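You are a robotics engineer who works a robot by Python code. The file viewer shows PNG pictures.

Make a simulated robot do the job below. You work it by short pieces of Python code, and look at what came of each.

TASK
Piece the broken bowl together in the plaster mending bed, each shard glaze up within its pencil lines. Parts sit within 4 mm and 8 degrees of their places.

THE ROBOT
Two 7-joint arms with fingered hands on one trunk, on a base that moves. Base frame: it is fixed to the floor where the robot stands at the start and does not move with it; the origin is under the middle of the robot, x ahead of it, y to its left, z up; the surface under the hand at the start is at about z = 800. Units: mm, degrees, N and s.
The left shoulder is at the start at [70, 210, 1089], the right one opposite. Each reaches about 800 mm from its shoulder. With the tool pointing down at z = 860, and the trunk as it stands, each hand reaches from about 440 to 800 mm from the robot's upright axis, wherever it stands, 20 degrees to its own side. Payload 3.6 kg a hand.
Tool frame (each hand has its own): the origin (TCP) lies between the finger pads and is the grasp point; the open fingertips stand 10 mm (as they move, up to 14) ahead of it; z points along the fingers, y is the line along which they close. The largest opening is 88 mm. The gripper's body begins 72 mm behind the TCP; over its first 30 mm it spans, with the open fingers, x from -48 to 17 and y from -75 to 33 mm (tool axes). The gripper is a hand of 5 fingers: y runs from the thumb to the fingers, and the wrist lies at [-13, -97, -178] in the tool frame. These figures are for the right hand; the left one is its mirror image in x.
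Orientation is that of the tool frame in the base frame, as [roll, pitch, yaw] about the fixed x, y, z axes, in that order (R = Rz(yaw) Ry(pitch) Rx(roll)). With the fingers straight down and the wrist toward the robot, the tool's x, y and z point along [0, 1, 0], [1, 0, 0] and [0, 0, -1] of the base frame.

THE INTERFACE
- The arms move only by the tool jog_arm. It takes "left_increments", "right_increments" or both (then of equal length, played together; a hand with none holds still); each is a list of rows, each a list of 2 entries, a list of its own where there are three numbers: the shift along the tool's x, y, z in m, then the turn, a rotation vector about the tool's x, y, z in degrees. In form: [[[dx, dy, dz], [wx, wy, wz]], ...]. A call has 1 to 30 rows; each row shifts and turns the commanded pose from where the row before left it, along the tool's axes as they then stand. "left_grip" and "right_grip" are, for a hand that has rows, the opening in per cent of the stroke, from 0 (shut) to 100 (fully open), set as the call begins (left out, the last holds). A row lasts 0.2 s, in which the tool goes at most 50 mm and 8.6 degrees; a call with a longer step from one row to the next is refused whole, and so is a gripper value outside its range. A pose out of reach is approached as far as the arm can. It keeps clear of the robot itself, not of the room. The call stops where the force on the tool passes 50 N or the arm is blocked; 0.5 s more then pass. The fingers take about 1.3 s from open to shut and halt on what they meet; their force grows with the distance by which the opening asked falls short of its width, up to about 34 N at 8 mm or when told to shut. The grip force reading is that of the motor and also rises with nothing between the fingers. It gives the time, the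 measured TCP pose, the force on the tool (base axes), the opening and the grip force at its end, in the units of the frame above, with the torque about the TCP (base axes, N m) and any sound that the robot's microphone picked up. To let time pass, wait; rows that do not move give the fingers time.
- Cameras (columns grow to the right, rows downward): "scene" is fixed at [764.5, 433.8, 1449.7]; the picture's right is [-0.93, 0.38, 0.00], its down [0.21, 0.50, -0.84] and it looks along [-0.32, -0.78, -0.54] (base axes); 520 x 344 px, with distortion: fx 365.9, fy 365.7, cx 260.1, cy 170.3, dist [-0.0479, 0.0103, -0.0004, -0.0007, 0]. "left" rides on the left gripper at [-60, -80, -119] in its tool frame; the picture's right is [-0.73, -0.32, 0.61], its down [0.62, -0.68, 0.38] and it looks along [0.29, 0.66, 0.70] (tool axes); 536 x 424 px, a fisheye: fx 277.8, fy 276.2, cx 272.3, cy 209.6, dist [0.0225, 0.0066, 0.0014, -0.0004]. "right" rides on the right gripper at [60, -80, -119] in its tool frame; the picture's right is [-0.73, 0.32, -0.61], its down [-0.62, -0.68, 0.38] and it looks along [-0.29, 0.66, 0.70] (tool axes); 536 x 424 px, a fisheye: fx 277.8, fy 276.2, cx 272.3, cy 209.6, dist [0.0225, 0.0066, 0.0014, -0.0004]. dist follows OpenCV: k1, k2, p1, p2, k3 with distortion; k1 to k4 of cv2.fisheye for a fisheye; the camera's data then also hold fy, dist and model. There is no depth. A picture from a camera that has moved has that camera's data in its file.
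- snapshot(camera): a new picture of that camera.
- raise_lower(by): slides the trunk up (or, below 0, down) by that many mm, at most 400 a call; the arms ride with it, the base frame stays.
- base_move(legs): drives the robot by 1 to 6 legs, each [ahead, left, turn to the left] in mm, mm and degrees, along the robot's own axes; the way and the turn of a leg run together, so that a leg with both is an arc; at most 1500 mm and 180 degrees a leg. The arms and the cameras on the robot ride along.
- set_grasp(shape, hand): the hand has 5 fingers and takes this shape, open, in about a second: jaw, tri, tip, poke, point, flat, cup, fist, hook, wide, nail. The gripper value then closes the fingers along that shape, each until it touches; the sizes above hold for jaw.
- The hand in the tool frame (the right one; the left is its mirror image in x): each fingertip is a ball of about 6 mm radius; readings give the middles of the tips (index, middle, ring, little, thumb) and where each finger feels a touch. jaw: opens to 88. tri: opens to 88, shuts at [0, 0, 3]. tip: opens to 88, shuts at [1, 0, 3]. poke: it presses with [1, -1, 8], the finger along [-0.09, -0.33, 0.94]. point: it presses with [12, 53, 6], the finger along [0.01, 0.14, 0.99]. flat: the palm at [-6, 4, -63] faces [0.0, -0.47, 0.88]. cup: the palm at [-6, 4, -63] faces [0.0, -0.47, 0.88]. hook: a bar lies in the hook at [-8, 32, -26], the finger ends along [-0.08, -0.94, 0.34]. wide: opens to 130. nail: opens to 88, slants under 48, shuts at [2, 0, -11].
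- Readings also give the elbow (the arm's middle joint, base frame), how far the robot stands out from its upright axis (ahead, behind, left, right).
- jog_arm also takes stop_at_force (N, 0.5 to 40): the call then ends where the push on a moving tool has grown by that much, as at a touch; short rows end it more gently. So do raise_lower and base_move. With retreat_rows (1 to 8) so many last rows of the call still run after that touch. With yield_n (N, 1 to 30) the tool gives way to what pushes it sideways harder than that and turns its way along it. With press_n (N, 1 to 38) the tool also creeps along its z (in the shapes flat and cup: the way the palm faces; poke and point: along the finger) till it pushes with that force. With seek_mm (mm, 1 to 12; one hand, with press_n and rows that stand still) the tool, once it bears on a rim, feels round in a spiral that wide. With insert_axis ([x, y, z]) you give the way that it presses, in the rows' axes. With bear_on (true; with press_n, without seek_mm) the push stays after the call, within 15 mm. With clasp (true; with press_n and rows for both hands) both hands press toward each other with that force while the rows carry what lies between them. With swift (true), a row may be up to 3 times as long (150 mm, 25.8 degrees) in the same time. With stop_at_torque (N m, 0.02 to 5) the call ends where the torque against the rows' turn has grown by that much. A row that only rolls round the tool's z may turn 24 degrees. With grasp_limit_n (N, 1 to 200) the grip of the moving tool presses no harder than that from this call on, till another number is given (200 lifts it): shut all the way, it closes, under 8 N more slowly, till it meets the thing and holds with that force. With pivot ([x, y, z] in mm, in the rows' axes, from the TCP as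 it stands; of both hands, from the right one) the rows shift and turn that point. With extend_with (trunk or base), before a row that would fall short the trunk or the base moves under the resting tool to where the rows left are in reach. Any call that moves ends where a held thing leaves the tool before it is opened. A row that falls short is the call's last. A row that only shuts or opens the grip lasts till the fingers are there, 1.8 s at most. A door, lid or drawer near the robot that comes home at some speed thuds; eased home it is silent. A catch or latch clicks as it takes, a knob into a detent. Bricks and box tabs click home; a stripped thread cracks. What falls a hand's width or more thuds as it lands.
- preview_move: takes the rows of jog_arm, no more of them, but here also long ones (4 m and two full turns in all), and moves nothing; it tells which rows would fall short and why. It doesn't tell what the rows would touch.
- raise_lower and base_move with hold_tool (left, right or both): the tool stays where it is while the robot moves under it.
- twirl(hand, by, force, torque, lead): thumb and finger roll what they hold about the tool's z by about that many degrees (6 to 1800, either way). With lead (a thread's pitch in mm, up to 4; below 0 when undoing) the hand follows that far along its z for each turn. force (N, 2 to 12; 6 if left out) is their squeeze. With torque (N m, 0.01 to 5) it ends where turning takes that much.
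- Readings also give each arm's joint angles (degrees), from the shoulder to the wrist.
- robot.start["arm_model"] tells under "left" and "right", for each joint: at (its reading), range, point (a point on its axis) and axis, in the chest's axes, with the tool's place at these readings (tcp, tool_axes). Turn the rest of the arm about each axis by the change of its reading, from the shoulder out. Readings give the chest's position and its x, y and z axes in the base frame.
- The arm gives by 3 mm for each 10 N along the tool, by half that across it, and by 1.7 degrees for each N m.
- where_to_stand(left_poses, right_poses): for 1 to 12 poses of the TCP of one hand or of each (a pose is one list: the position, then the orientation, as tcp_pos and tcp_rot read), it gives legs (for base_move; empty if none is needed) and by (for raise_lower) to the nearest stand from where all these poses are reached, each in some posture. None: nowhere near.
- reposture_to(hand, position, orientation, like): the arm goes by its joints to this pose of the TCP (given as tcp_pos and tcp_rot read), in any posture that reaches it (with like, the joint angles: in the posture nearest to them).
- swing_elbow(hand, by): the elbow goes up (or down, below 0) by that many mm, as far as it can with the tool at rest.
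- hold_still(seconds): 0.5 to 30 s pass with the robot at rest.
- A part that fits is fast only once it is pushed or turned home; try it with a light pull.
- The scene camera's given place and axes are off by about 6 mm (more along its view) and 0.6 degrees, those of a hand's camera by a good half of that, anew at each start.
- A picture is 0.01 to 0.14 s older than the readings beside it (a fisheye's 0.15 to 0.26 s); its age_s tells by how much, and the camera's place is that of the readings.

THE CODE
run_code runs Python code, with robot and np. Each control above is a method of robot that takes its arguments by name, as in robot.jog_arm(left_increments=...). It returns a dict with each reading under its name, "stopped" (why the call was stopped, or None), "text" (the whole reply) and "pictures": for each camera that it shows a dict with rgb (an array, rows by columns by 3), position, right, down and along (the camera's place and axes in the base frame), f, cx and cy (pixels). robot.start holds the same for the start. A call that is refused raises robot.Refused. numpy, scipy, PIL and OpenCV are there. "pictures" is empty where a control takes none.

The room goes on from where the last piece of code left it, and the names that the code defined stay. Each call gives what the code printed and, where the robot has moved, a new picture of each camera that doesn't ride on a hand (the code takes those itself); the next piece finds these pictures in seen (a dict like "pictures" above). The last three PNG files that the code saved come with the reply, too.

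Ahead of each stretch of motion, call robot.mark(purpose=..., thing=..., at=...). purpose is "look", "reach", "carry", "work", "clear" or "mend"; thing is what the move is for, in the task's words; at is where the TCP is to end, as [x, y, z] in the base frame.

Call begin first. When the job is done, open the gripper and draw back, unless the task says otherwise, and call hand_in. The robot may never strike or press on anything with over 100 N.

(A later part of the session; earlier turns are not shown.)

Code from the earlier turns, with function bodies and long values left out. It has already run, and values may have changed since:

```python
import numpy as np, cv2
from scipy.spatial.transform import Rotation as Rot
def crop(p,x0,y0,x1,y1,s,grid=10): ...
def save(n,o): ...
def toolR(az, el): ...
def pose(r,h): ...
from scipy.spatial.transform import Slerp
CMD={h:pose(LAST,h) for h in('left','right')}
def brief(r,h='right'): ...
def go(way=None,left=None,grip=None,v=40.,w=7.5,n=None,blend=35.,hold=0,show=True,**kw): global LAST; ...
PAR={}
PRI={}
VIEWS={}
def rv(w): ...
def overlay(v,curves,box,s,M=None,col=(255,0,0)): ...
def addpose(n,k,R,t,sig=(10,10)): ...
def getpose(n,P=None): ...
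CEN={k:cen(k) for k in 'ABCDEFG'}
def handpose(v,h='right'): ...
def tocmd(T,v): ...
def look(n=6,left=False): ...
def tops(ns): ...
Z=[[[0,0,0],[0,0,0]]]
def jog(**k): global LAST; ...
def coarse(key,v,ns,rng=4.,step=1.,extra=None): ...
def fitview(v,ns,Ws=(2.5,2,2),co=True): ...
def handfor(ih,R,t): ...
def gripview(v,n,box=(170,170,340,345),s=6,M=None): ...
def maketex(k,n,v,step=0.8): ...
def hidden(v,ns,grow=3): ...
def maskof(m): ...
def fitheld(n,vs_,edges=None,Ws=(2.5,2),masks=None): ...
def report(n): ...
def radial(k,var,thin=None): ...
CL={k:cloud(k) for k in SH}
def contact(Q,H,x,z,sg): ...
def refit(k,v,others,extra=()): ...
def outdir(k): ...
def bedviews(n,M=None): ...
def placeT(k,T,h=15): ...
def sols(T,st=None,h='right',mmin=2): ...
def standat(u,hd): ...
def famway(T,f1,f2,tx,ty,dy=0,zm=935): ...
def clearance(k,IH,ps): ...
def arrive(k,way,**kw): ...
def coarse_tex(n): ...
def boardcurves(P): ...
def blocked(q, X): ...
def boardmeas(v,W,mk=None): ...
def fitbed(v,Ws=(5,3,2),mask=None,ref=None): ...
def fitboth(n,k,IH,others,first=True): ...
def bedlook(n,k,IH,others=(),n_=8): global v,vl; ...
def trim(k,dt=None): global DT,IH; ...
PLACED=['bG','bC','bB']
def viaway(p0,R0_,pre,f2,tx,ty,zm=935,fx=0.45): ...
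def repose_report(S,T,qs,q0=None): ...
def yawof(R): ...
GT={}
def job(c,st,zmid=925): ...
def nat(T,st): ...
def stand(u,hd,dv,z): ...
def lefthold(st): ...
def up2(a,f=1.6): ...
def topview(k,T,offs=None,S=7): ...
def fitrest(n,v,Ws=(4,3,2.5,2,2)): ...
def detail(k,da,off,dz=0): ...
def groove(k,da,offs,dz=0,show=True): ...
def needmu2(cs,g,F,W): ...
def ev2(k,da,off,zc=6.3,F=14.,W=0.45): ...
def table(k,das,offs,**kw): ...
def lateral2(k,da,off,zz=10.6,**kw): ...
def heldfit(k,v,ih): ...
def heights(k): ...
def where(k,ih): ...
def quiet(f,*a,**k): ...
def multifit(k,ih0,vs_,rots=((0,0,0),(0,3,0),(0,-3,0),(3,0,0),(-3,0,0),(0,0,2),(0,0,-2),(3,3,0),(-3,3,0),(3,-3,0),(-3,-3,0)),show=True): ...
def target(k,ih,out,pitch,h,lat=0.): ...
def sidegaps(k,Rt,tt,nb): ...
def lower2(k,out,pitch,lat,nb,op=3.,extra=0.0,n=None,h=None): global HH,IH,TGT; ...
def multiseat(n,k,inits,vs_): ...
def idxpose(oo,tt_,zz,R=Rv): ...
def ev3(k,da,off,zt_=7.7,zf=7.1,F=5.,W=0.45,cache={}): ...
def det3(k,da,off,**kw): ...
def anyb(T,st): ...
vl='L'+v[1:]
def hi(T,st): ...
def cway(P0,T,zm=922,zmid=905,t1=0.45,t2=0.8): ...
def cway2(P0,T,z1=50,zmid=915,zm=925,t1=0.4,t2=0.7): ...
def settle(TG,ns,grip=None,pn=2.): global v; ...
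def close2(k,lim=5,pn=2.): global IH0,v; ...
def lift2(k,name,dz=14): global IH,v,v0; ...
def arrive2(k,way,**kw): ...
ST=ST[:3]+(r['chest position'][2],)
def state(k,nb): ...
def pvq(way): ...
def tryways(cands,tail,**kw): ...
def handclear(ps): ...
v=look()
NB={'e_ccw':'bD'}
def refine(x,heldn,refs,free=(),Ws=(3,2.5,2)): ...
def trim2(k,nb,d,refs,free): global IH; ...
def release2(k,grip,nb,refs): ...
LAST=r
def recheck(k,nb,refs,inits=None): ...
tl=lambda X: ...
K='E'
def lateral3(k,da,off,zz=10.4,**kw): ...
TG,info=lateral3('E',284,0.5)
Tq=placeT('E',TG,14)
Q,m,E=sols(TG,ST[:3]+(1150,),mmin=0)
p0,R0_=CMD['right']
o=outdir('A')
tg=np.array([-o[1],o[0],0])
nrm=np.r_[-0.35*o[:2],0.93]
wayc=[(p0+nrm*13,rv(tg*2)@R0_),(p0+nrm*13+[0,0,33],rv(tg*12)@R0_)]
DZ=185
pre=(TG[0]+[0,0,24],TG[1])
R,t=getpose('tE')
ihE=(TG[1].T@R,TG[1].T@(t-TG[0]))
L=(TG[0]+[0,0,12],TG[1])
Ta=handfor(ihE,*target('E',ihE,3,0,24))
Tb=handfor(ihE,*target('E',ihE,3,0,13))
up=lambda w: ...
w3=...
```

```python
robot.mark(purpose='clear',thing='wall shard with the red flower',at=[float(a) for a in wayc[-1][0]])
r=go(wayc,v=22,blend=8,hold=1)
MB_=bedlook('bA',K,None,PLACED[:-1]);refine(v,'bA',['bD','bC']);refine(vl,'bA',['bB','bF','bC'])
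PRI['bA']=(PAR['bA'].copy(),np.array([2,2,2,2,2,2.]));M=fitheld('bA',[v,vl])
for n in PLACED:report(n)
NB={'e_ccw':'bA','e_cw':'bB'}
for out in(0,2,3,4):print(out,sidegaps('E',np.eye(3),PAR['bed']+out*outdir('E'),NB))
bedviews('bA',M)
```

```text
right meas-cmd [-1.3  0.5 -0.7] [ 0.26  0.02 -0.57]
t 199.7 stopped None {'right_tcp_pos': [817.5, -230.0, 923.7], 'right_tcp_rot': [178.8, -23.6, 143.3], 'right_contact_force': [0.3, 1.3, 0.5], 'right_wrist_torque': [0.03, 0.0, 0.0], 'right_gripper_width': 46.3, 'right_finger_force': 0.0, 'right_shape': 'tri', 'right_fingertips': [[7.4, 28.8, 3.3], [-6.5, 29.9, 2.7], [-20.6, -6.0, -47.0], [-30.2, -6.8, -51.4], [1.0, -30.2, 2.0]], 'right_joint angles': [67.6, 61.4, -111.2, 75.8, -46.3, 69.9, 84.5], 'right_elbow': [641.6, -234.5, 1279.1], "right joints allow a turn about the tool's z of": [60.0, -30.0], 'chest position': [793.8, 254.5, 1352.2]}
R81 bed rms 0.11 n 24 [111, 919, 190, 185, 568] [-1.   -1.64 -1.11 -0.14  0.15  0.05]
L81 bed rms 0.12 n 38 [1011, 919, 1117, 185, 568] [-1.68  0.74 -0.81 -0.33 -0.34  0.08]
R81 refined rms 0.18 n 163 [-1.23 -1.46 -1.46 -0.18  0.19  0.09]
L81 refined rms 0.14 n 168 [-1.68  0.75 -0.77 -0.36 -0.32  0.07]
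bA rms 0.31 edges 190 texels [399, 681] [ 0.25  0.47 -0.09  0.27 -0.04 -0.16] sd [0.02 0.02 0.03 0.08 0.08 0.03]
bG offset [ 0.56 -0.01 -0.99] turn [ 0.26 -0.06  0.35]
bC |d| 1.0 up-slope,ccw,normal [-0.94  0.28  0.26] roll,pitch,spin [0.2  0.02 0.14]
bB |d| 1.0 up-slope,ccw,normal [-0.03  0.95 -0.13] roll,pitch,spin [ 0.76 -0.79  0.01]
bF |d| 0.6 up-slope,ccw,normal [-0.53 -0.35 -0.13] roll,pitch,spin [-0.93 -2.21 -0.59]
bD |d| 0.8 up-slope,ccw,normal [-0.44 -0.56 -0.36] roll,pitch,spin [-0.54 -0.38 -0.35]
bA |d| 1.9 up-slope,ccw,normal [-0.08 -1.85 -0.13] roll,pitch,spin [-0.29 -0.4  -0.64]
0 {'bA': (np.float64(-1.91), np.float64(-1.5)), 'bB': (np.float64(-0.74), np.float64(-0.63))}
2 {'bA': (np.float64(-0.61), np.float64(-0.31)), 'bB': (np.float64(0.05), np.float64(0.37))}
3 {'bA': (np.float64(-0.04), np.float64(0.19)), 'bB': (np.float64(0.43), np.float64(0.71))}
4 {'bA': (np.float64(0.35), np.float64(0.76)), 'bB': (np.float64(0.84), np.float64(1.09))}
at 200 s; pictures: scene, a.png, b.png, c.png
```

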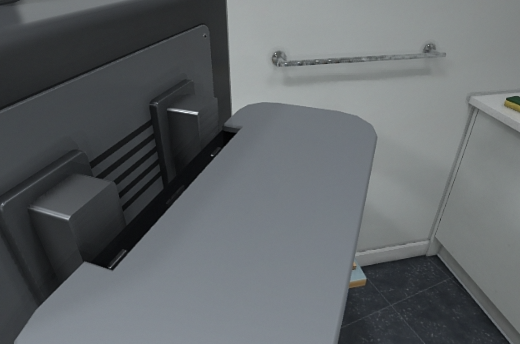

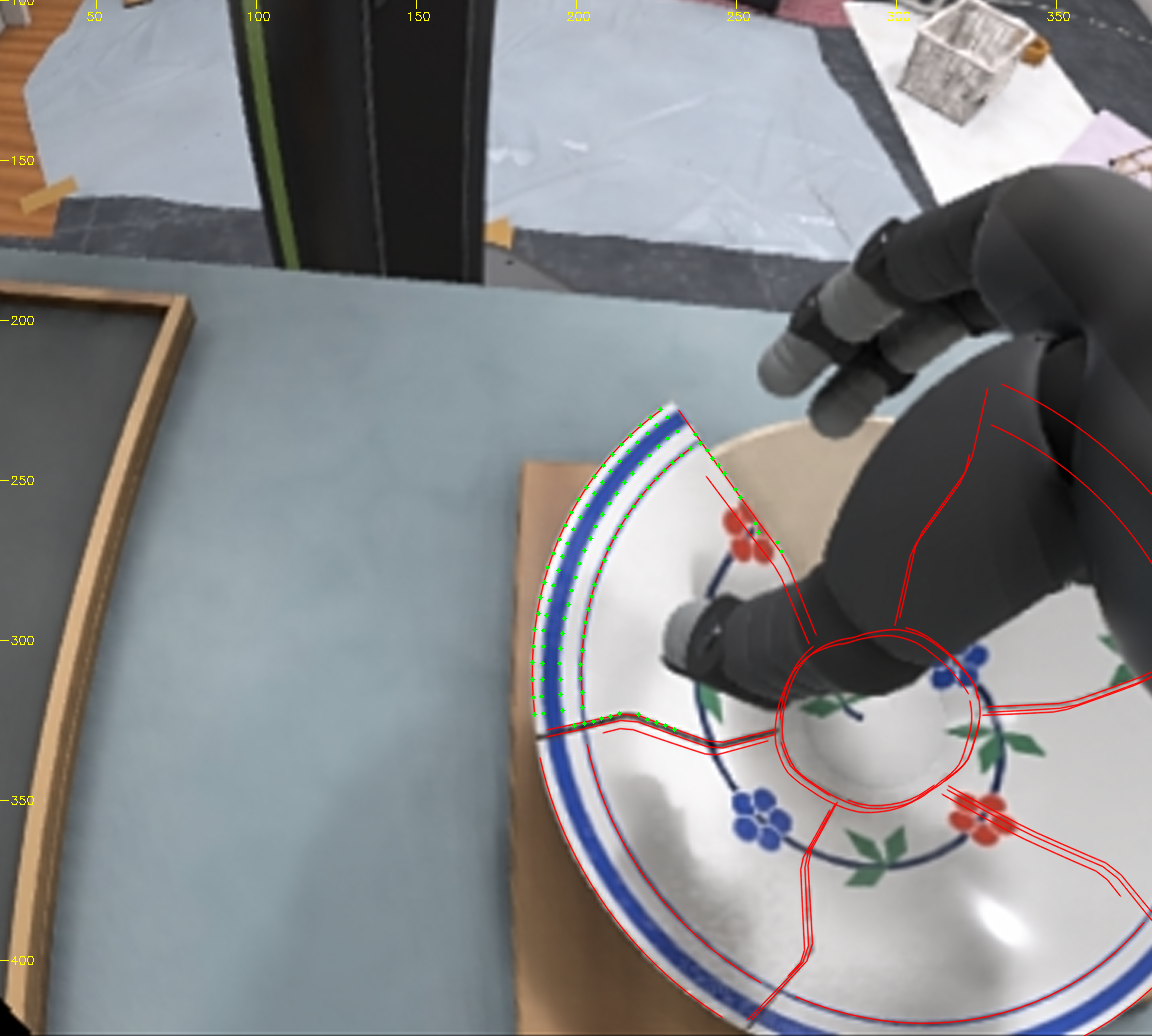

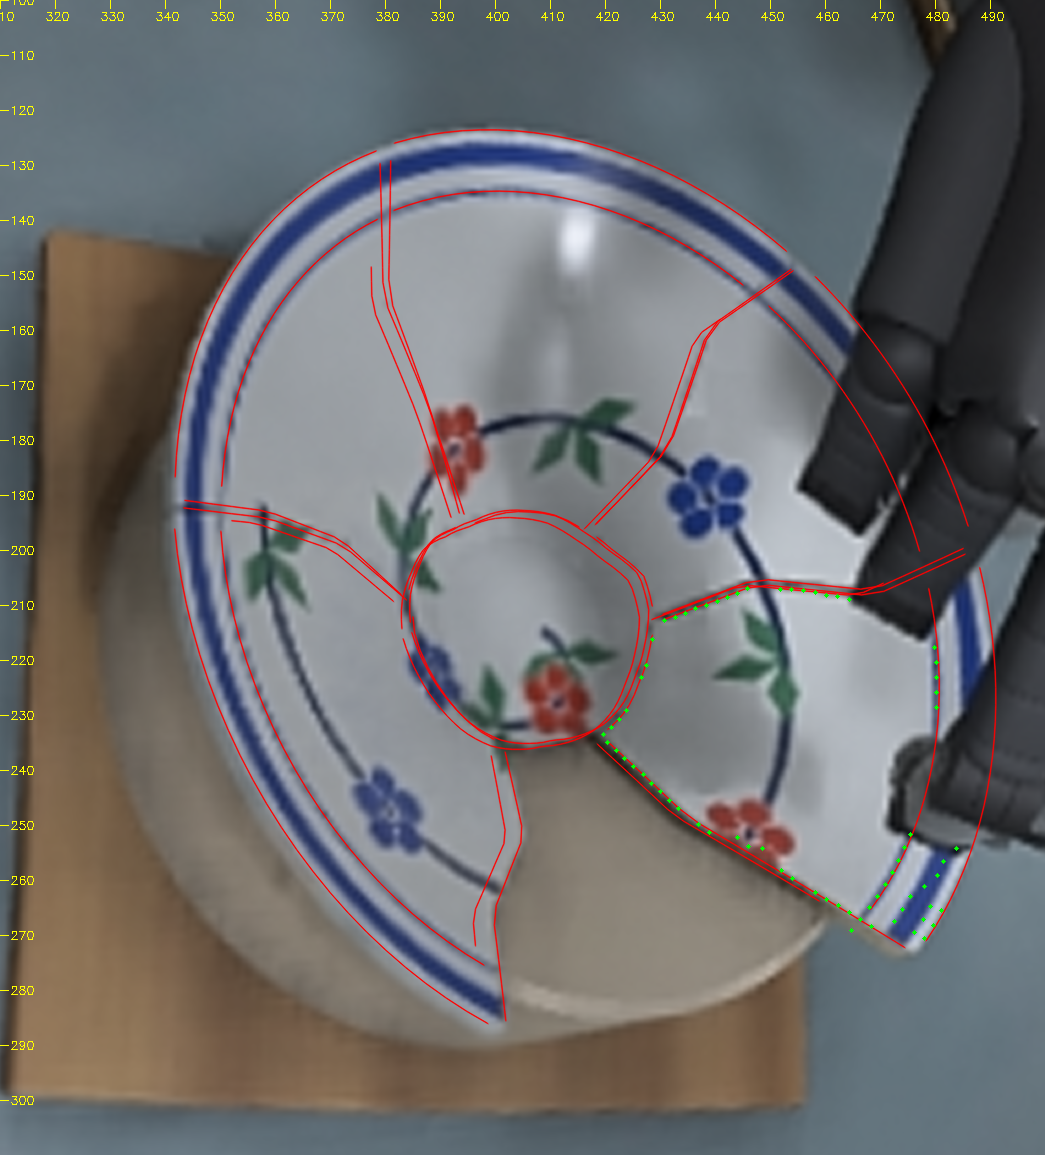

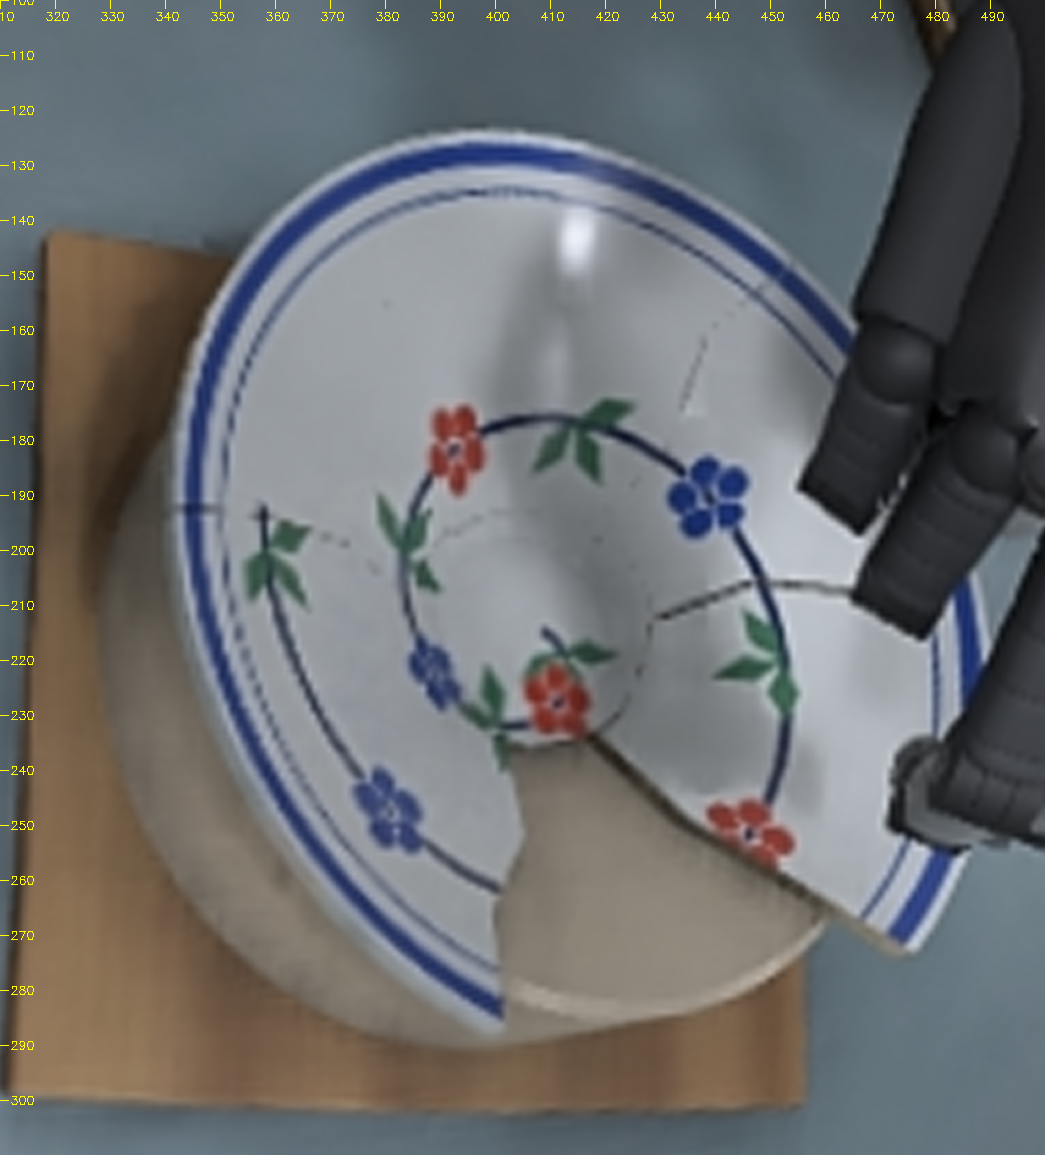

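```python
mid=viaway(*CMD['right'],pre,0.8,0,0,zm=905,fx=0.6)[0];w1=[(np.r_[CMD['right'][0][:2]*0.7+0.3*pre[0][:2],928],Slerp([0,1],Rot.from_matrix([CMD['right'][1],mid[1]]))(0.55).as_matrix()),mid]
w2=[(pre[0]+[8,12,16],pre[1]),pre];w,ps=tryways([w1],up([mid]+w2+[TG,L]+w3));print(handclear(ps))
if w is not None and handclear(ps).min()>12:
    robot.mark(purpose='reach',thing='last wall shard, with leaves',at=[float(a) for a in TG[0]])
    r=go(w,grip=100)
    if not r['stopped']:
        r=robot.raise_lower(by=-DZ,hold_tool='both');LAST=r;brief(r)
        for h in('left','right'):print(h,(pose(r,h)[0]-CMD[h][0]).round(1));CMD[h]=pose(r,h)
        ST=ST[:3]+(r['chest position'][2],);OBS=CMD['left'];print(r['left_elbow'],r['left_joint angles'])
```

```text
[16. 17. 18. 19. 15. 72. 67. 65.]
right meas-cmd [-1.3  2.5 -2.8] [ 0.16 -0.08 -0.18]
t 201.9 stopped None {'right_tcp_pos': [630.9, -331.3, 902.2], 'right_tcp_rot': [-178.7, -4.7, 99.3], 'right_contact_force': [-0.1, -1.1, -0.6], 'right_wrist_torque': [0.01, -0.04, 0.0], 'right_gripper_width': 82.6, 'right_finger_force': 0.1, 'right_shape': 'tri', 'right_fingertips': [[6.8, 48.8, 3.0], [-7.7, 50.3, 2.8], [-20.6, -6.0, -47.0], [-30.2, -6.8, -51.4], [0.1, -50.2, 0.6]], 'right_joint angles': [48.7, 85.5, -107.9, 68.0, -10.6, 48.7, 58.4], 'right_elbow': [522.2, -192.5, 1312.3], "right joints allow a turn about the tool's z of": [50.0, -250.0], 'chest position': [792.7, 254.6, 1353.8]}
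t 205.2 stopped None {'right_tcp_pos': [632.1, -330.3, 903.8], 'right_tcp_rot': [-178.6, -4.7, 99.2], 'right_contact_force': [0.5, -1.3, 0.3], 'right_wrist_torque': [0.0, 0.0, -0.01], 'right_gripper_width': 82.6, 'right_finger_force': 0.1, 'right_shape': 'tri', 'right_fingertips': [[6.8, 48.8, 3.0], [-7.7, 50.3, 2.8], [-20.6, -6.0, -47.0], [-30.2, -6.8, -51.4], [0.1, -50.2, 0.6]], 'right_joint angles': [59.9, 109.4, -87.5, 90.8, -39.6, 63.0, 90.2], 'right_elbow': [453.1, -118.3, 1209.4], 'chest position': [791.7, 256.0, 1168.4]}
left [-0.2  0.4  2.4]
right [-0.1  3.5 -1.2]
[1185.9, 131.9, 1145.8] [86.1, -1.1, -94.7, 64.1, 106.9, -56.6, 44.2]
at 205 s; pictures: scene
```

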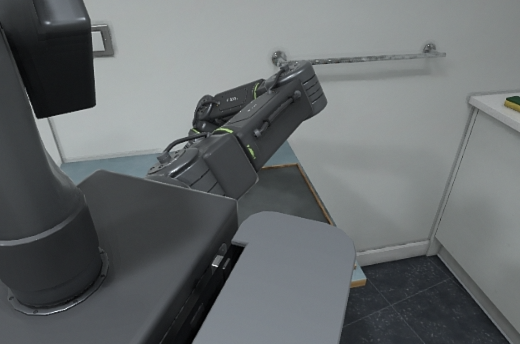

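```python
v=look(left=True);pl=vl;vl='L'+v[1:];PAR['v_'+vl]=PAR['v_'+pl].copy();coarse('v_'+vl,vl,['bC','bB','bF'],rng=5,step=1.)
Ml=fitbed(vl,(4,3,2),mask=maskof(hidden(vl,PLACED)),ref=(list(PLACED),hidden(vl,[])));refine(vl,None,['bB','bF','bC','bD'])
w,ps=tryways([w2],[TG,L]+w3,v=30)
if w is not None:
    r=go(w,v=30,hold=1)
    v=look();M=fitview(v,['tE']);refit('E',v,[]);maketex('E','tE',v);vE=v
    save('a.png',overlay(v,tops(['tE']),(100,130,360,400),3.8,M))
    TG,info=lateral3('E',284,0.5);print(TG[0],info)
```

```text
L82 bed rms 0.11 n 34 [1011, 919, 1117, 185, 568, 681] [ 0.67  0.36 -0.42  0.01 -0.07  0.01]
L82 refined rms 0.14 n 188 [ 0.41  0.35 -0.69 -0.01 -0.05 -0.02]
right meas-cmd [ 1.3 -0.5 -2. ] [-0.  -0.2  0.1]
t 207.1 stopped None {'right_tcp_pos': [509.0, -403.2, 838.9], 'right_tcp_rot': [179.5, 0.0, 88.8], 'right_contact_force': [0.4, 0.1, -0.1], 'right_wrist_torque': [0.03, -0.03, 0.02], 'right_gripper_width': 82.6, 'right_finger_force': 0.1, 'right_shape': 'tri', 'right_fingertips': [[6.8, 48.8, 3.0], [-7.7, 50.3, 2.8], [-20.6, -6.0, -47.0], [-30.2, -6.8, -51.4], [0.1, -50.2, 0.6]], 'right_joint angles': [60.9, 94.8, -111.5, 47.3, -9.9, 71.2, 60.2], 'right_elbow': [491.4, -168.3, 1160.3], "right joints allow a turn about the tool's z of": [230.0, -10.0], 'chest position': [791.6, 255.8, 1168.4]}
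R83 rms 0.3 n 130 [-1.21  1.34  0.76  0.02 -0.   -0.14]
refit tE 0.25 [ 1.07 -0.94 -0.12  0.02  0.04  0.17] [-0.27  0.24  0.6   0.01 -0.01 -0.  ]
[ 508.74 -403.58  816.92] {'ang': array([32., 32., 31.]), 'wd': np.float64(76.3), 'h': array([0.39, 0.04, 0.09]), 'y': array([-44.2,  44.2,  34.7])}
at 207 s; pictures: scene, a.png
```

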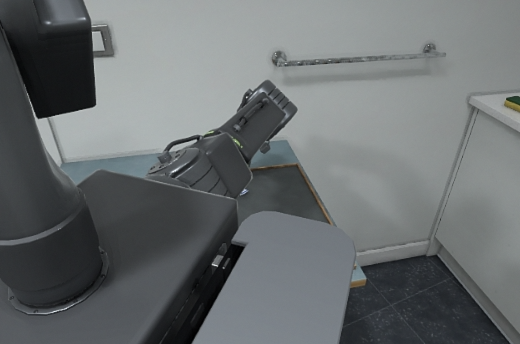

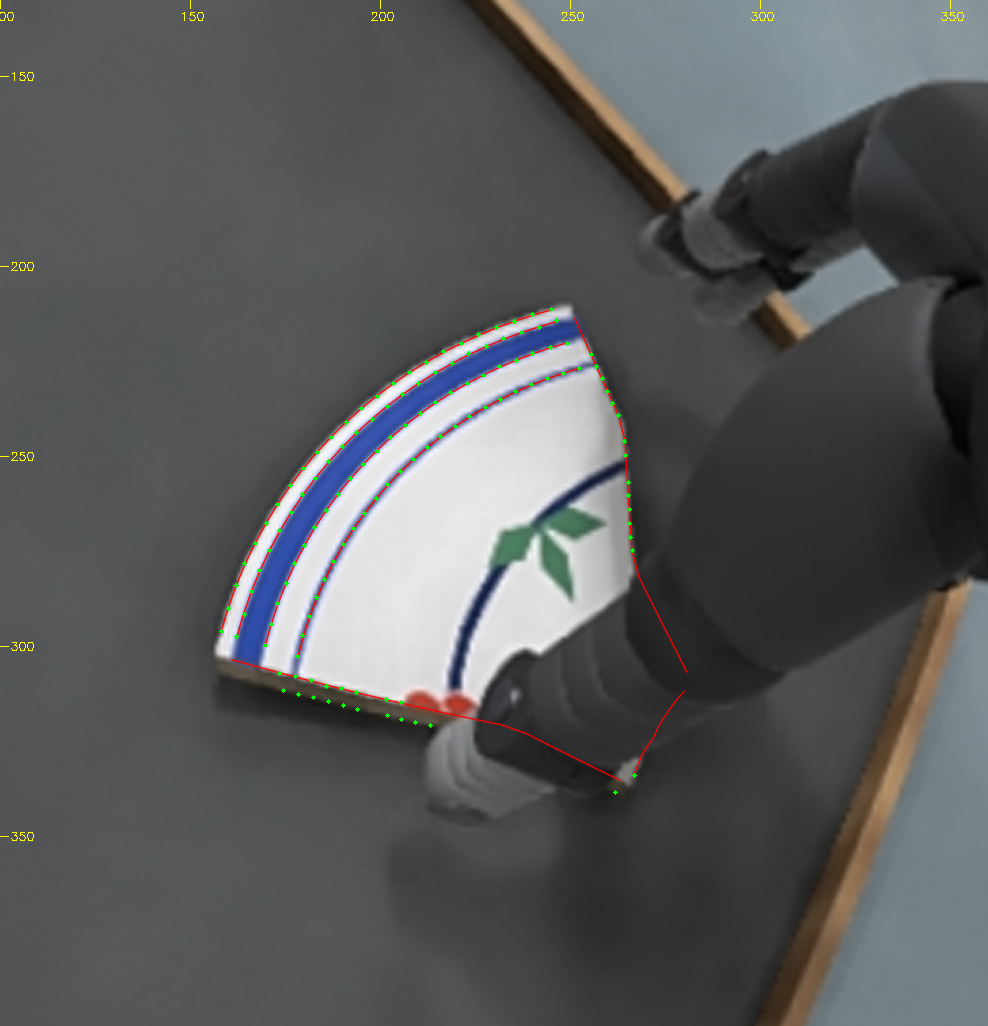

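```python
TG,info=lateral3('E',284,0.5,11.5)
c=tocmd(TG,v);go([c],v=6,hold=1)
pv=v;v=look();PAR['v_'+v]=PAR['v_'+pv].copy();M=fitview(v,['tE'],co=False,Ws=(4,3,2,2));a=handpose(v);err=TG[1].T@(a[0]-TG[0]);print('hand-target',err,np.degrees(Rot.from_matrix(a[1]@TG[1].T).as_rotvec()),'z',a[0][2]-PAR['zt'])
save('a.png',gripview(v,'tE',(150,160,340,380),4.5,M));save('b.png',topview('E',handpose(v)))
```

```text
right meas-cmd [-1.1 -0.6 -0. ] [-0.02 -0.29  0.03]
t 208.8 stopped None {'right_tcp_pos': [506.1, -402.3, 819.7], 'right_tcp_rot': [179.6, 0.0, 88.8], 'right_contact_force': [0.2, 1.0, 0.5], 'right_wrist_torque': [0.02, -0.02, -0.03], 'right_gripper_width': 82.6, 'right_finger_force': 0.0, 'right_shape': 'tri', 'right_fingertips': [[6.8, 48.8, 3.0], [-7.7, 50.3, 2.8], [-20.6, -6.0, -47.0], [-30.2, -6.8, -51.4], [0.1, -50.2, 0.6]], 'right_joint angles': [57.9, 91.3, -115.9, 43.5, -2.2, 71.3, 55.8], 'right_elbow': [498.9, -174.6, 1148.9], "right joints allow a turn about the tool's z of": [180.0, -10.0], 'chest position': [791.6, 255.7, 1168.4]}
R84 rms 0.29 n 125 [-1.01 -0.35  0.47 -0.05  0.02  0.  ]
hand-target [-0.57 -2.32 -0.81] [-0.08 -0.02 -0.07] z [12.3]
at 209 s; pictures: scene, a.png, b.png
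```

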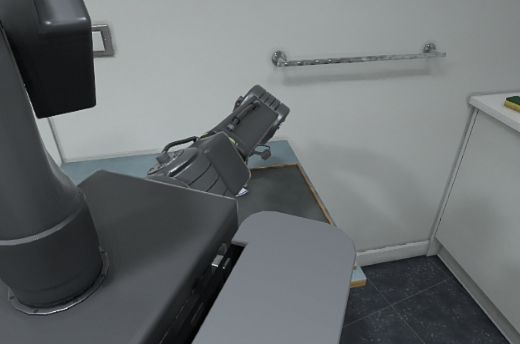

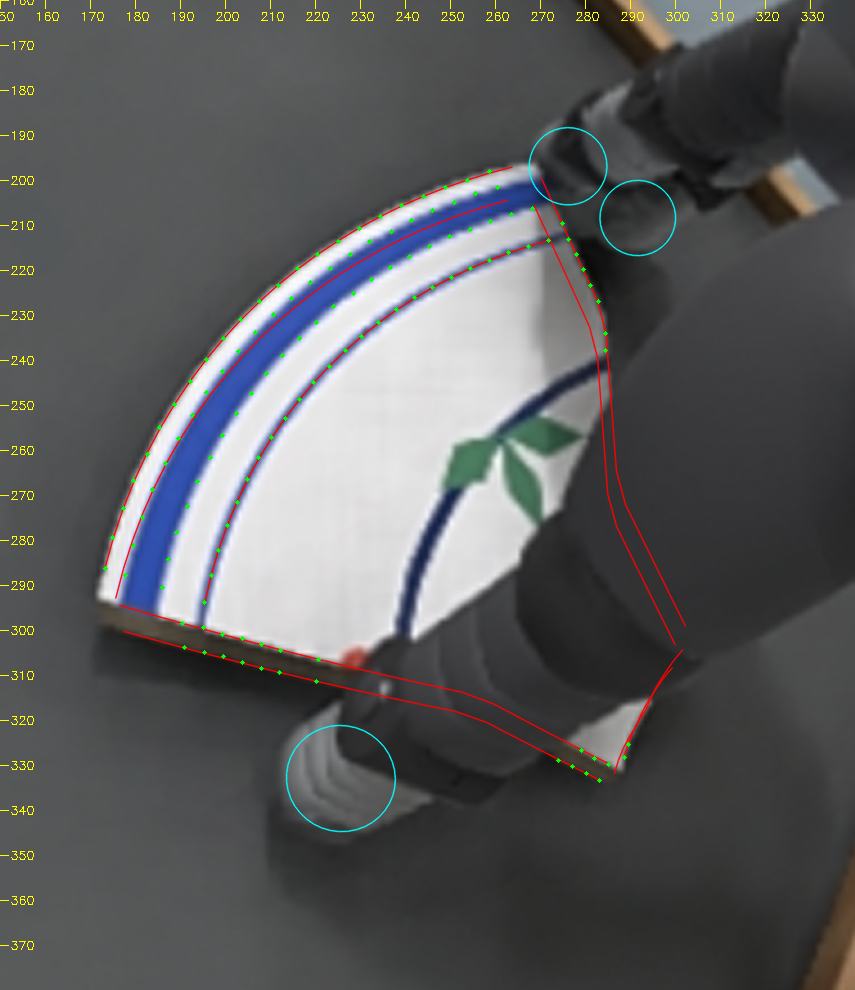

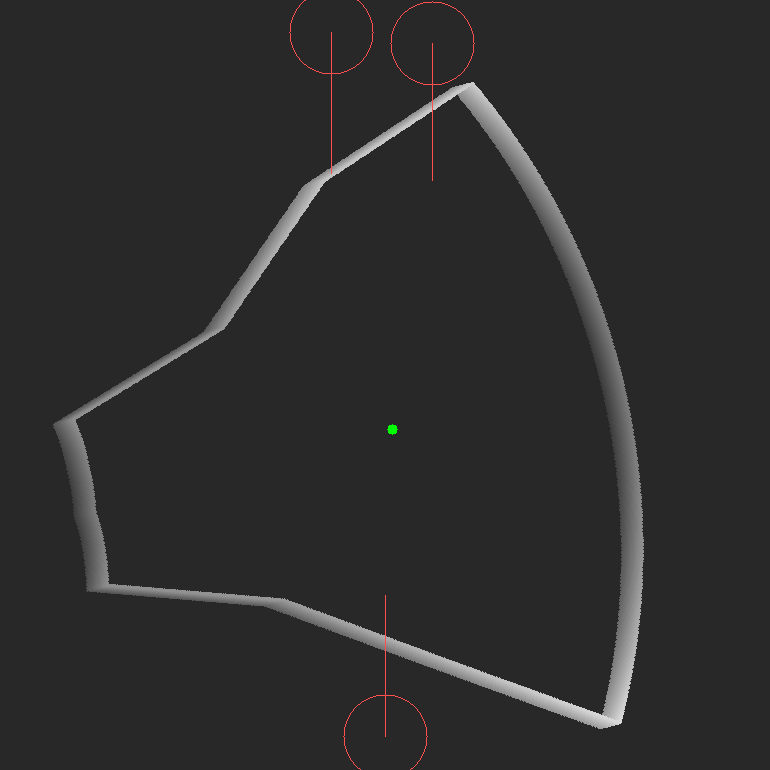

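```python
for da in(286,288,290,292):
    for off in np.arange(-2,4.1,1.0):
        e=ev3('E',da,off,zf=7.0);cs=e[1]
        if -0.35<cs[1][1][0]<0.45:
            d=cs[1][0]-cs[0][0];d/=np.linalg.norm(d);two=[np.degrees(np.arccos(d@cs[0][1])).round(),np.degrees(np.arccos(-d@cs[1][1])).round()]
            print(da,off,e[0].round(),'two-contact',two,'wd',round(e[2],1),'h',[round(c[3],2) for c in cs],[c[1].round(2).tolist() for c in cs],'stagger',round(cs[1][2][1]-cs[2][2][1],1))
```

```text
286 -2.0 [31. 21. 30.] two-contact [np.float64(26.0), np.float64(21.0)] wd 77.6 h [np.float64(0.39), np.float64(0.43), np.float64(0.04)] [[-0.33, 0.89, -0.32], [0.21, -0.93, 0.29], [-0.58, -0.8, -0.18]] stagger 7.6
286 -1.0 [31. 16. 30.] two-contact [np.float64(26.0), np.float64(13.0)] wd 77.4 h [np.float64(0.39), np.float64(0.35), np.float64(0.04)] [[-0.31, 0.89, -0.34], [0.04, -0.98, 0.2], [-0.59, -0.79, -0.18]] stagger 8.5
286 0.0 [33. 15. 31.] two-contact [np.float64(28.0), np.float64(14.0)] wd 77.0 h [np.float64(0.39), np.float64(0.26), np.float64(0.04)] [[-0.33, 0.87, -0.36], [-0.12, -0.99, 0.11], [-0.56, -0.81, -0.19]] stagger 9.2
286 1.0 [31. 22. 31.] two-contact [np.float64(26.0), np.float64(19.0)] wd 76.4 h [np.float64(0.43), np.float64(0.17), np.float64(0.04)] [[-0.34, 0.88, -0.34], [-0.25, -0.97, 0.03], [-0.57, -0.8, -0.2]] stagger 9.7
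288 -1.0 [29. 28. 29.] two-contact [np.float64(25.0), np.float64(29.0)] wd 76.8 h [np.float64(0.43), np.float64(0.52), np.float64(0.0)] [[-0.28, 0.9, -0.33], [0.31, -0.87, 0.38], [-0.61, -0.76, -0.22]] stagger 7.4
288 0.0 [31. 19. 31.] two-contact [np.float64(27.0), np.float64(19.0)] wd 76.8 h [np.float64(0.43), np.float64(0.43), np.float64(0.04)] [[-0.31, 0.89, -0.35], [0.15, -0.95, 0.29], [-0.61, -0.77, -0.18]] stagger 8.4
288 1.0 [30. 15. 30.] two-contact [np.float64(25.0), np.float64(14.0)] wd 76.5 h [np.float64(0.48), np.float64(0.35), np.float64(0.04)] [[-0.31, 0.89, -0.33], [-0.02, -0.98, 0.2], [-0.58, -0.79, -0.19]] stagger 9.3
288 2.0 [30. 22. 29.] two-contact [np.float64(25.0), np.float64(17.0)] wd 76.1 h [np.float64(0.48), np.float64(0.26), np.float64(0.04)] [[-0.28, 0.89, -0.35], [-0.18, -0.98, 0.11], [-0.6, -0.78, -0.2]] stagger 10.0
288 3.0 [29. 29. 30.] two-contact [np.float64(24.0), np.float64(23.0)] wd 75.5 h [np.float64(0.52), np.float64(0.17), np.float64(0.04)] [[-0.28, 0.9, -0.33], [-0.31, -0.95, 0.03], [-0.62, -0.76, -0.2]] stagger 10.5
290 0.0 [30. 33. 26.] two-contact [np.float64(26.0), np.float64(38.0)] wd 76.0 h [np.float64(0.48), np.float64(0.57), np.float64(0.0)] [[-0.27, 0.9, -0.33], [0.45, -0.79, 0.43], [-0.62, -0.76, -0.21]] stagger 7.0
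290 1.0 [30. 22. 29.] two-contact [np.float64(26.0), np.float64(25.0)] wd 76.1 h [np.float64(0.48), np.float64(0.48), np.float64(0.0)] [[-0.24, 0.9, -0.36], [0.28, -0.9, 0.34], [-0.64, -0.74, -0.22]] stagger 8.3
290 2.0 [28. 18. 27.] two-contact [np.float64(24.0), np.float64(16.0)] wd 76.0 h [np.float64(0.52), np.float64(0.39), np.float64(0.0)] [[-0.24, 0.91, -0.34], [0.12, -0.96, 0.25], [-0.62, -0.75, -0.23]] stagger 9.3
290 3.0 [30. 17. 29.] two-contact [np.float64(25.0), np.float64(13.0)] wd 75.7 h [np.float64(0.52), np.float64(0.3), np.float64(0.04)] [[-0.26, 0.89, -0.36], [-0.05, -0.99, 0.16], [-0.63, -0.75, -0.19]] stagger 10.2
290 4.0 [29. 25. 28.] two-contact [np.float64(23.0), np.float64(18.0)] wd 75.3 h [np.float64(0.57), np.float64(0.22), np.float64(0.04)] [[-0.26, 0.9, -0.34], [-0.22, -0.97, 0.07], [-0.61, -0.77, -0.2]] stagger 10.8
292 2.0 [29. 29. 28.] two-contact [np.float64(26.0), np.float64(35.0)] wd 75.4 h [np.float64(0.52), np.float64(0.57), np.float64(0.0)] [[-0.22, 0.9, -0.36], [0.39, -0.82, 0.43], [-0.65, -0.73, -0.22]] stagger 7.9
292 3.0 [28. 21. 28.] two-contact [np.float64(24.0), np.float64(24.0)] wd 75.5 h [np.float64(0.57), np.float64(0.48), np.float64(0.0)] [[-0.22, 0.91, -0.34], [0.22, -0.91, 0.34], [-0.64, -0.73, -0.22]] stagger 9.1
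292 4.0 [30. 17. 29.] two-contact [np.float64(25.0), np.float64(16.0)] wd 75.4 h [np.float64(0.57), np.float64(0.39), np.float64(0.04)] [[-0.24, 0.9, -0.36], [0.06, -0.97, 0.25], [-0.65, -0.73, -0.19]] stagger 10.2
at 209 s; pictures: none, as the robot has not moved
```

```python
TG,info=lateral3('E',288,0.7,10.4,zf=7.0);TG=(TG[0]+TG[1]@[0,0.7,0],TG[1]);print(info)
err=settle(TG,['tE'],pn=1.5)
a=handpose(v);print(np.degrees(Rot.from_matrix(a[1]@TG[1].T).as_rotvec()))
def predict(k):
    a=handpose(v);R,t=getpose('t'+k);Q=(CL[k][0]@R.T+t-a[0])@a[1]*[-1,1,-1];ft=np.array(LAST['right_fingertips'])
    for i,sg,z in((4,-1,-2.4),(0,1,-3.0),(1,1,-3.0)):
        c=contact(Q,CL[k][1],-ft[i,0],z,sg);print(i,'travel',round(abs(ft[i,1]-c[2][1]),1),'n',c[1].round(2),'h',round(c[3],2))
predict('E');save('b.png',topview('E',handpose(v)));save('a.png',gripview(v,'tE',(150,160,340,380),4.5,None))
```

```text
{'ang': array([29., 15., 28.]), 'wd': np.float64(76.6), 'h': array([0.48, 0.35, 0.04]), 'y': array([-44.3,  44.3,  35.2])}
t 209.8 stopped None {'right_tcp_pos': [509.9, -401.8, 817.2], 'right_tcp_rot': [179.6, -0.1, 92.9], 'right_contact_force': [-0.6, -0.1, 1.9], 'right_mean force': [-0.47, 0.07, 1.76], 'right_wrist_torque': [0.0, -0.1, -0.03], 'right_gripper_width': 82.5, 'right_finger_force': 0.0, 'right_shape': 'tri', 'right_fingertips': [[6.8, 48.8, 3.0], [-7.7, 50.3, 2.8], [-20.6, -6.0, -47.0], [-30.2, -6.8, -51.4], [0.1, -50.2, 0.6]], 'right_touch': [None, [-8.2, 52.1, 8.8], None, None, None], 'right_joint angles': [57.4, 89.3, -116.0, 41.0, -3.0, 74.0, 53.5], 'right_elbow': [506.6, -181.5, 1142.6], "right joints allow a turn about the tool's z of": [190.0, 0.0], 'chest position': [791.6, 255.9, 1168.4]}
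R85 rms 0.3 n 132 [-0.61 -0.68  0.21 -0.06  0.07 -0.03]
hand-target [-0.13  0.1   0.68] z [9.72] tip heights [6.88 7.06 8.98]
[ 0.09  0.14 -0.01]
4 travel 4.9 n [-0.31  0.89 -0.34] h 0.35
0 travel 5.3 n [-0.02 -0.98  0.19] h 0.3
1 travel 16.4 n [-0.61 -0.77 -0.19] h 0.0
at 210 s; pictures: scene, b.png, a.png
```

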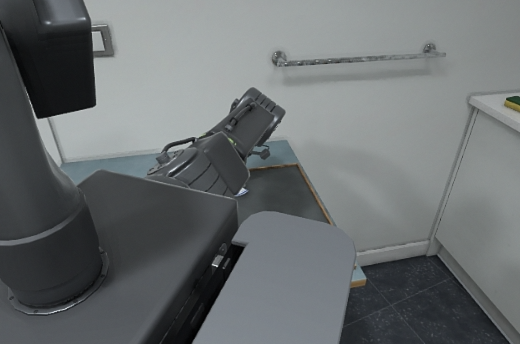

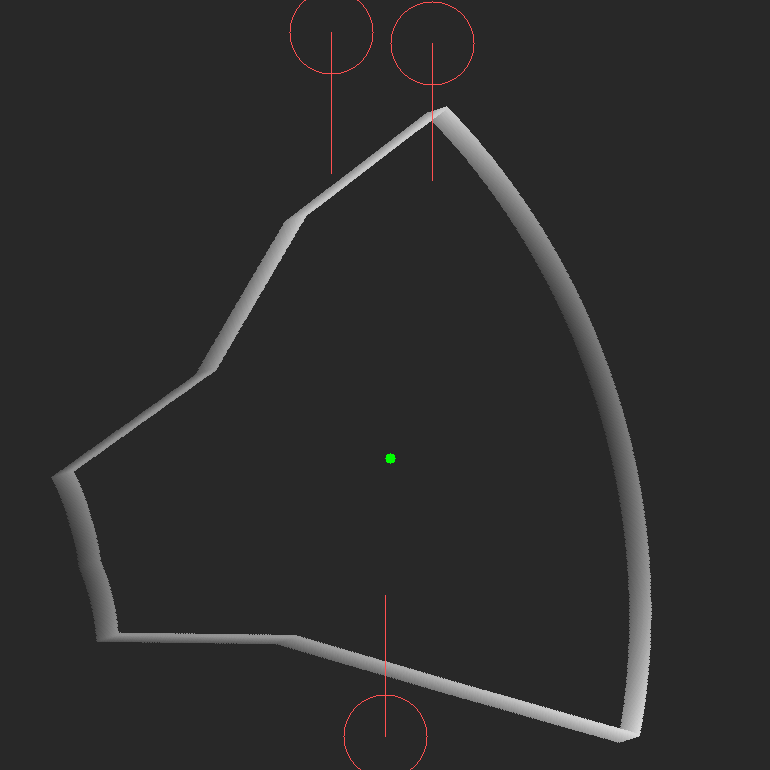

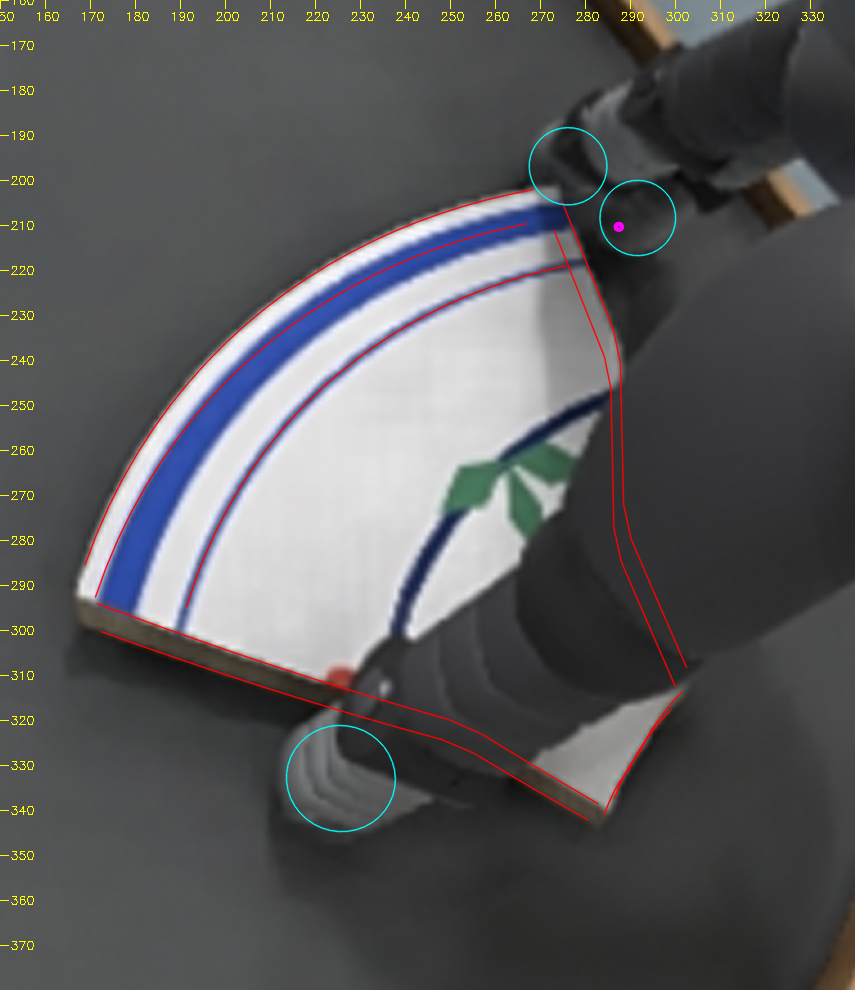

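```python
import inspect
ok=close2('E',lim=4.5,pn=1.5);print(ok)
```

```text
t 211.3 stopped None {'right_tcp_pos': [511.5, -401.8, 816.3], 'right_tcp_rot': [179.8, -0.2, 92.9], 'right_contact_force': [0.8, -1.2, 1.8], 'right_mean force': [0.69, 0.11, 2.16], 'right_wrist_torque': [-0.03, -0.03, 0.02], 'right_gripper_width': 75.6, 'right_finger_force': 0.0, 'right_shape': 'tri', 'right_fingertips': [[7.3, 44.6, 4.0], [-8.0, 35.0, 2.7], [-20.6, -6.0, -47.0], [-30.2, -6.8, -51.4], [-0.2, -46.0, 3.2]], 'right_touch': [None, [-10.4, 35.0, 10.6], None, None, None], 'right_joint angles': [57.6, 89.6, -115.8, 41.6, -3.5, 73.8, 53.6], 'right_elbow': [506.6, -179.4, 1142.8], "right joints allow a turn about the tool's z of": [190.0, 0.0], 'chest position': [791.8, 255.9, 1168.4]}
hE rms 0.77 edges 34 texels [589] [-2.37  0.57 -0.56 -0.26  0.05  0.45] sd [0.06 0.03 0.05 0.11 0.09 0.06]
moved [-1.31  2.2  -1.59  0.07  0.1   0.1 ]
0 no touch
1 touch [-10.4, 35.0, 10.6] nearest [-4.5 27.2  5.2] h 0.0 edge z 0.5 5.2 tip [-8.0, 35.0, 2.7]
4 no touch
False
at 212 s; pictures: scene, a.png
```

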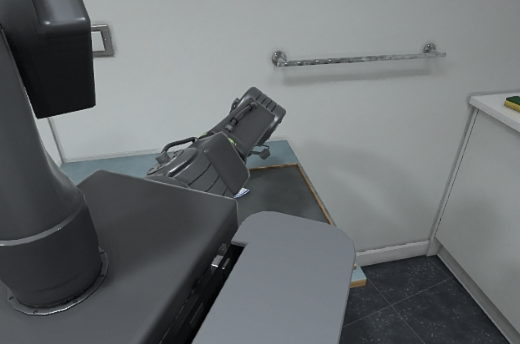

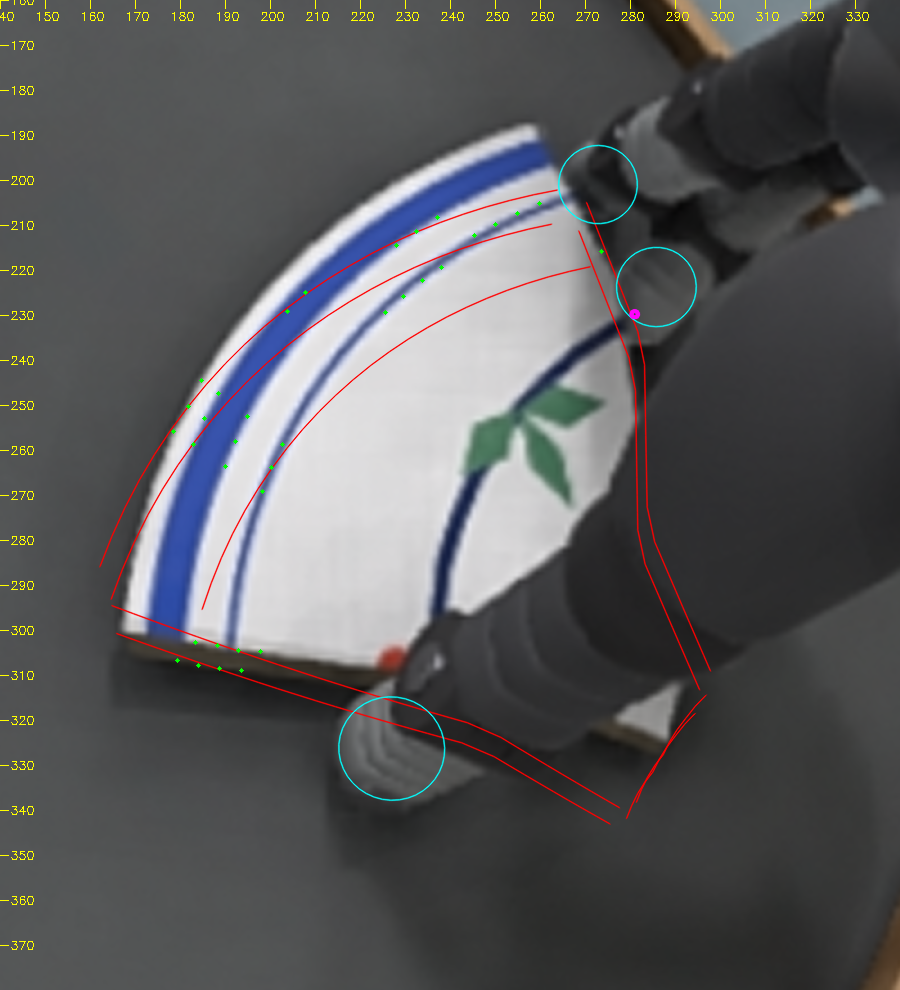

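```python
r=robot.snapshot(camera='right');print({k:r[k] for k in r if k.startswith('right') or k=='time'})
save('a.png',crop(r['pictures']['right'],140,160,340,380,4.5))
```

```text
{}
at 212 s; pictures: a.png
```

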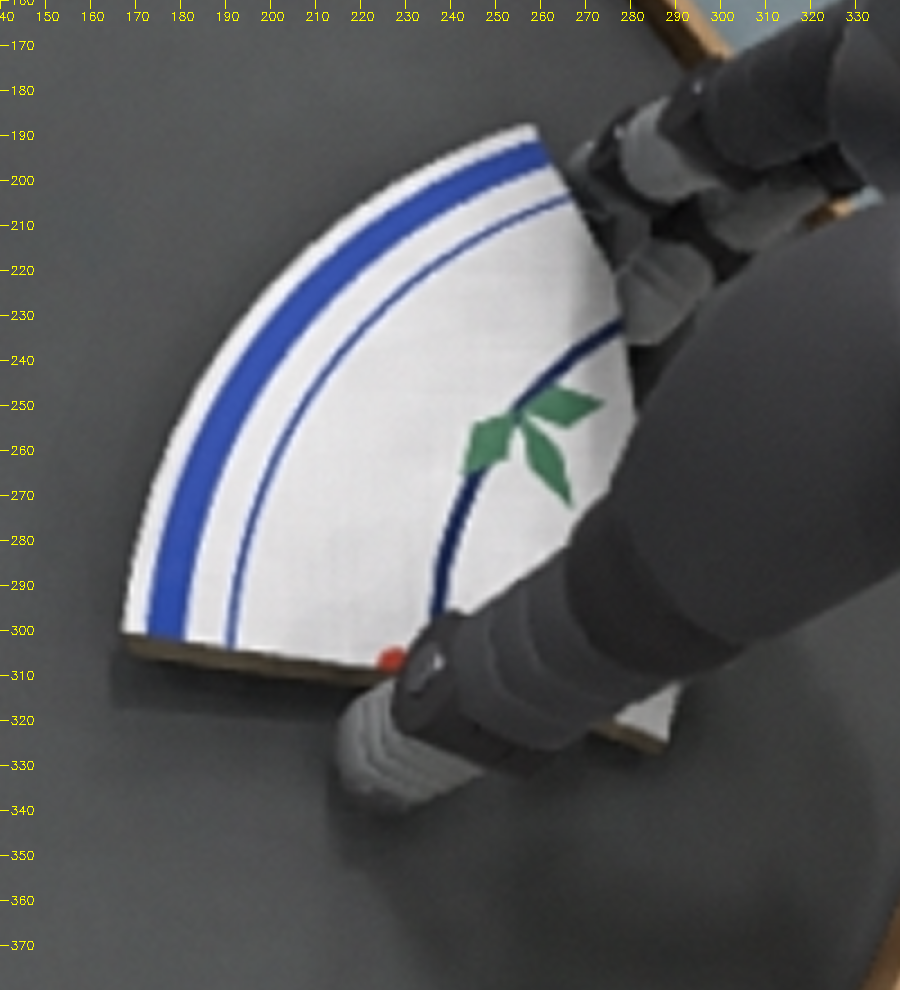

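```python
print(v,PAR['v_'+v],PAR['v_R85'])
R0,t0=getpose('tE');c0=R0@CEN['E']+t0
a=handpose(v);outs=[]
for dyaw in(-12,-6,0,6,12):
  for wx,wy in((0,0),(8,0),(-8,0),(0,8),(0,-8)):
    Rr=a[1]@rv(np.array([wx,wy,dyaw],float))@a[1].T
    addpose('hE','E',Rr@R0,c0+Rr@(t0-c0),(8,10))
    try:
        coarse('hE',v,['hE'],rng=6,step=1.5);quiet(fitheld,'hE',[v],Ws=(5,4,3));M,s=quiet(fitheld,'hE',[v],Ws=(2.5,2,2))
    except Exception as e:print(e);continue
    R,t=getpose('hE');outs.append((sum(len(m[2]) for m in M),float(s.split()[2]),R,t))
    print(dyaw,wx,wy,outs[-1][:2],(a[1].T@(R@CEN['E']+t-c0)).round(1),(a[1].T@np.degrees(Rot.from_matrix(R@R0.T).as_rotvec())).round(1))
outs.sort(key=lambda o:o[1]-o[0]*0.004);addpose('hE','E',*outs[0][2:],(3,4));M=fitheld('hE',[v])
save('a.png',np.hstack([gripview('R85','tE',(140,160,340,380),4.2,[]),gripview(v,'hE',(140,160,340,380),4.2,M)]))
```

```text
R86 [-0.61 -0.68  0.21 -0.06  0.07 -0.03] [-0.61 -0.68  0.21 -0.06  0.07 -0.03]
-12 0 0 (118, 0.09) [5.  3.5 0.6] [  0.2   0.  -10.1]
-12 8 0 (118, 0.1) [5.  3.3 0.4] [  0.5  -0.1 -10.1]
-12 -8 0 (118, 0.1) [5.  3.3 0.4] [  0.3   0.2 -10.1]
-12 0 8 (98, 0.23) [5.  1.7 0.1] [  1.4  -1.4 -11.7]
-12 0 -8 (118, 0.1) [5.  3.3 0.4] [  0.4  -0.1 -10.1]
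-6 0 0 (117, 0.09) [5.  3.6 0.8] [ -0.1   0.2 -10.1]
-6 8 0 (117, 0.1) [5.  3.4 0.5] [  0.3   0.2 -10. ]
-6 -8 0 (117, 0.1) [5.1 3.3 0.4] [  0.1   0.4 -10. ]
-6 0 8 (101, 0.12) [5.3 3.3 0.2] [-0.5  1.7 -9.7]
-6 0 -8 (66, 0.44) [5.8 2.5 0.6] [ -3.7 -12.8  -7.1]
0 0 0 (41, 0.72) [6.1 0.6 2. ] [0.1 0.6 0.3]
0 8 0 (48, 0.76) [ 2.4 -1.   1.5] [ 7.8  3.2 -0.2]
0 -8 0 (43, 0.75) [7.4 1.3 2.5] [-6.   0.2 -0.3]
0 0 8 (56, 0.73) [4.6 1.1 1.2] [ 2.2  8.  -1.8]
0 0 -8 (42, 0.75) [6.2 0.3 2.5] [-1.1 -7.5  0.3]
6 0 0 (36, 0.77) [6.3 0.1 2.6] [ 1.  -0.1  6.1]
6 8 0 (33, 0.76) [ 4.4 -2.1  3.1] [ 7.9 -0.2  6.2]
6 -8 0 (31, 0.78) [ 5.4 -1.   3.1] [-7.3  0.5  5.9]
6 0 8 (33, 0.74) [6.2 0.1 2.7] [0.4 7.9 6.1]
6 0 -8 (33, 0.81) [ 3.7 -3.6  3.5] [ 0.1 -7.9  6. ]
12 0 0 (23, 0.77) [-2.9 -2.1 -0.3] [ 0.   2.1 12. ]
12 8 0 (25, 0.74) [6.3 0.2 2.3] [ 7.8  1.3 12.1]
12 -8 0 (25, 0.81) [ 1.4 -2.7  1.6] [-8.5 -0.1 12. ]
12 0 8 (24, 0.77) [3.1 0.1 1.3] [-0.  8. 12.]
12 0 -8 (28, 0.79) [ 5.4 -1.   2.9] [ 0.1 -8.  11.9]
hE rms 0.08 edges 118 texels [668] [ 0.03 -0.01 -0.03 -0.   -0.02  0.  ] sd [0.04 0.02 0.05 0.14 0.09 0.05]
at 212 s; pictures: a.png
```

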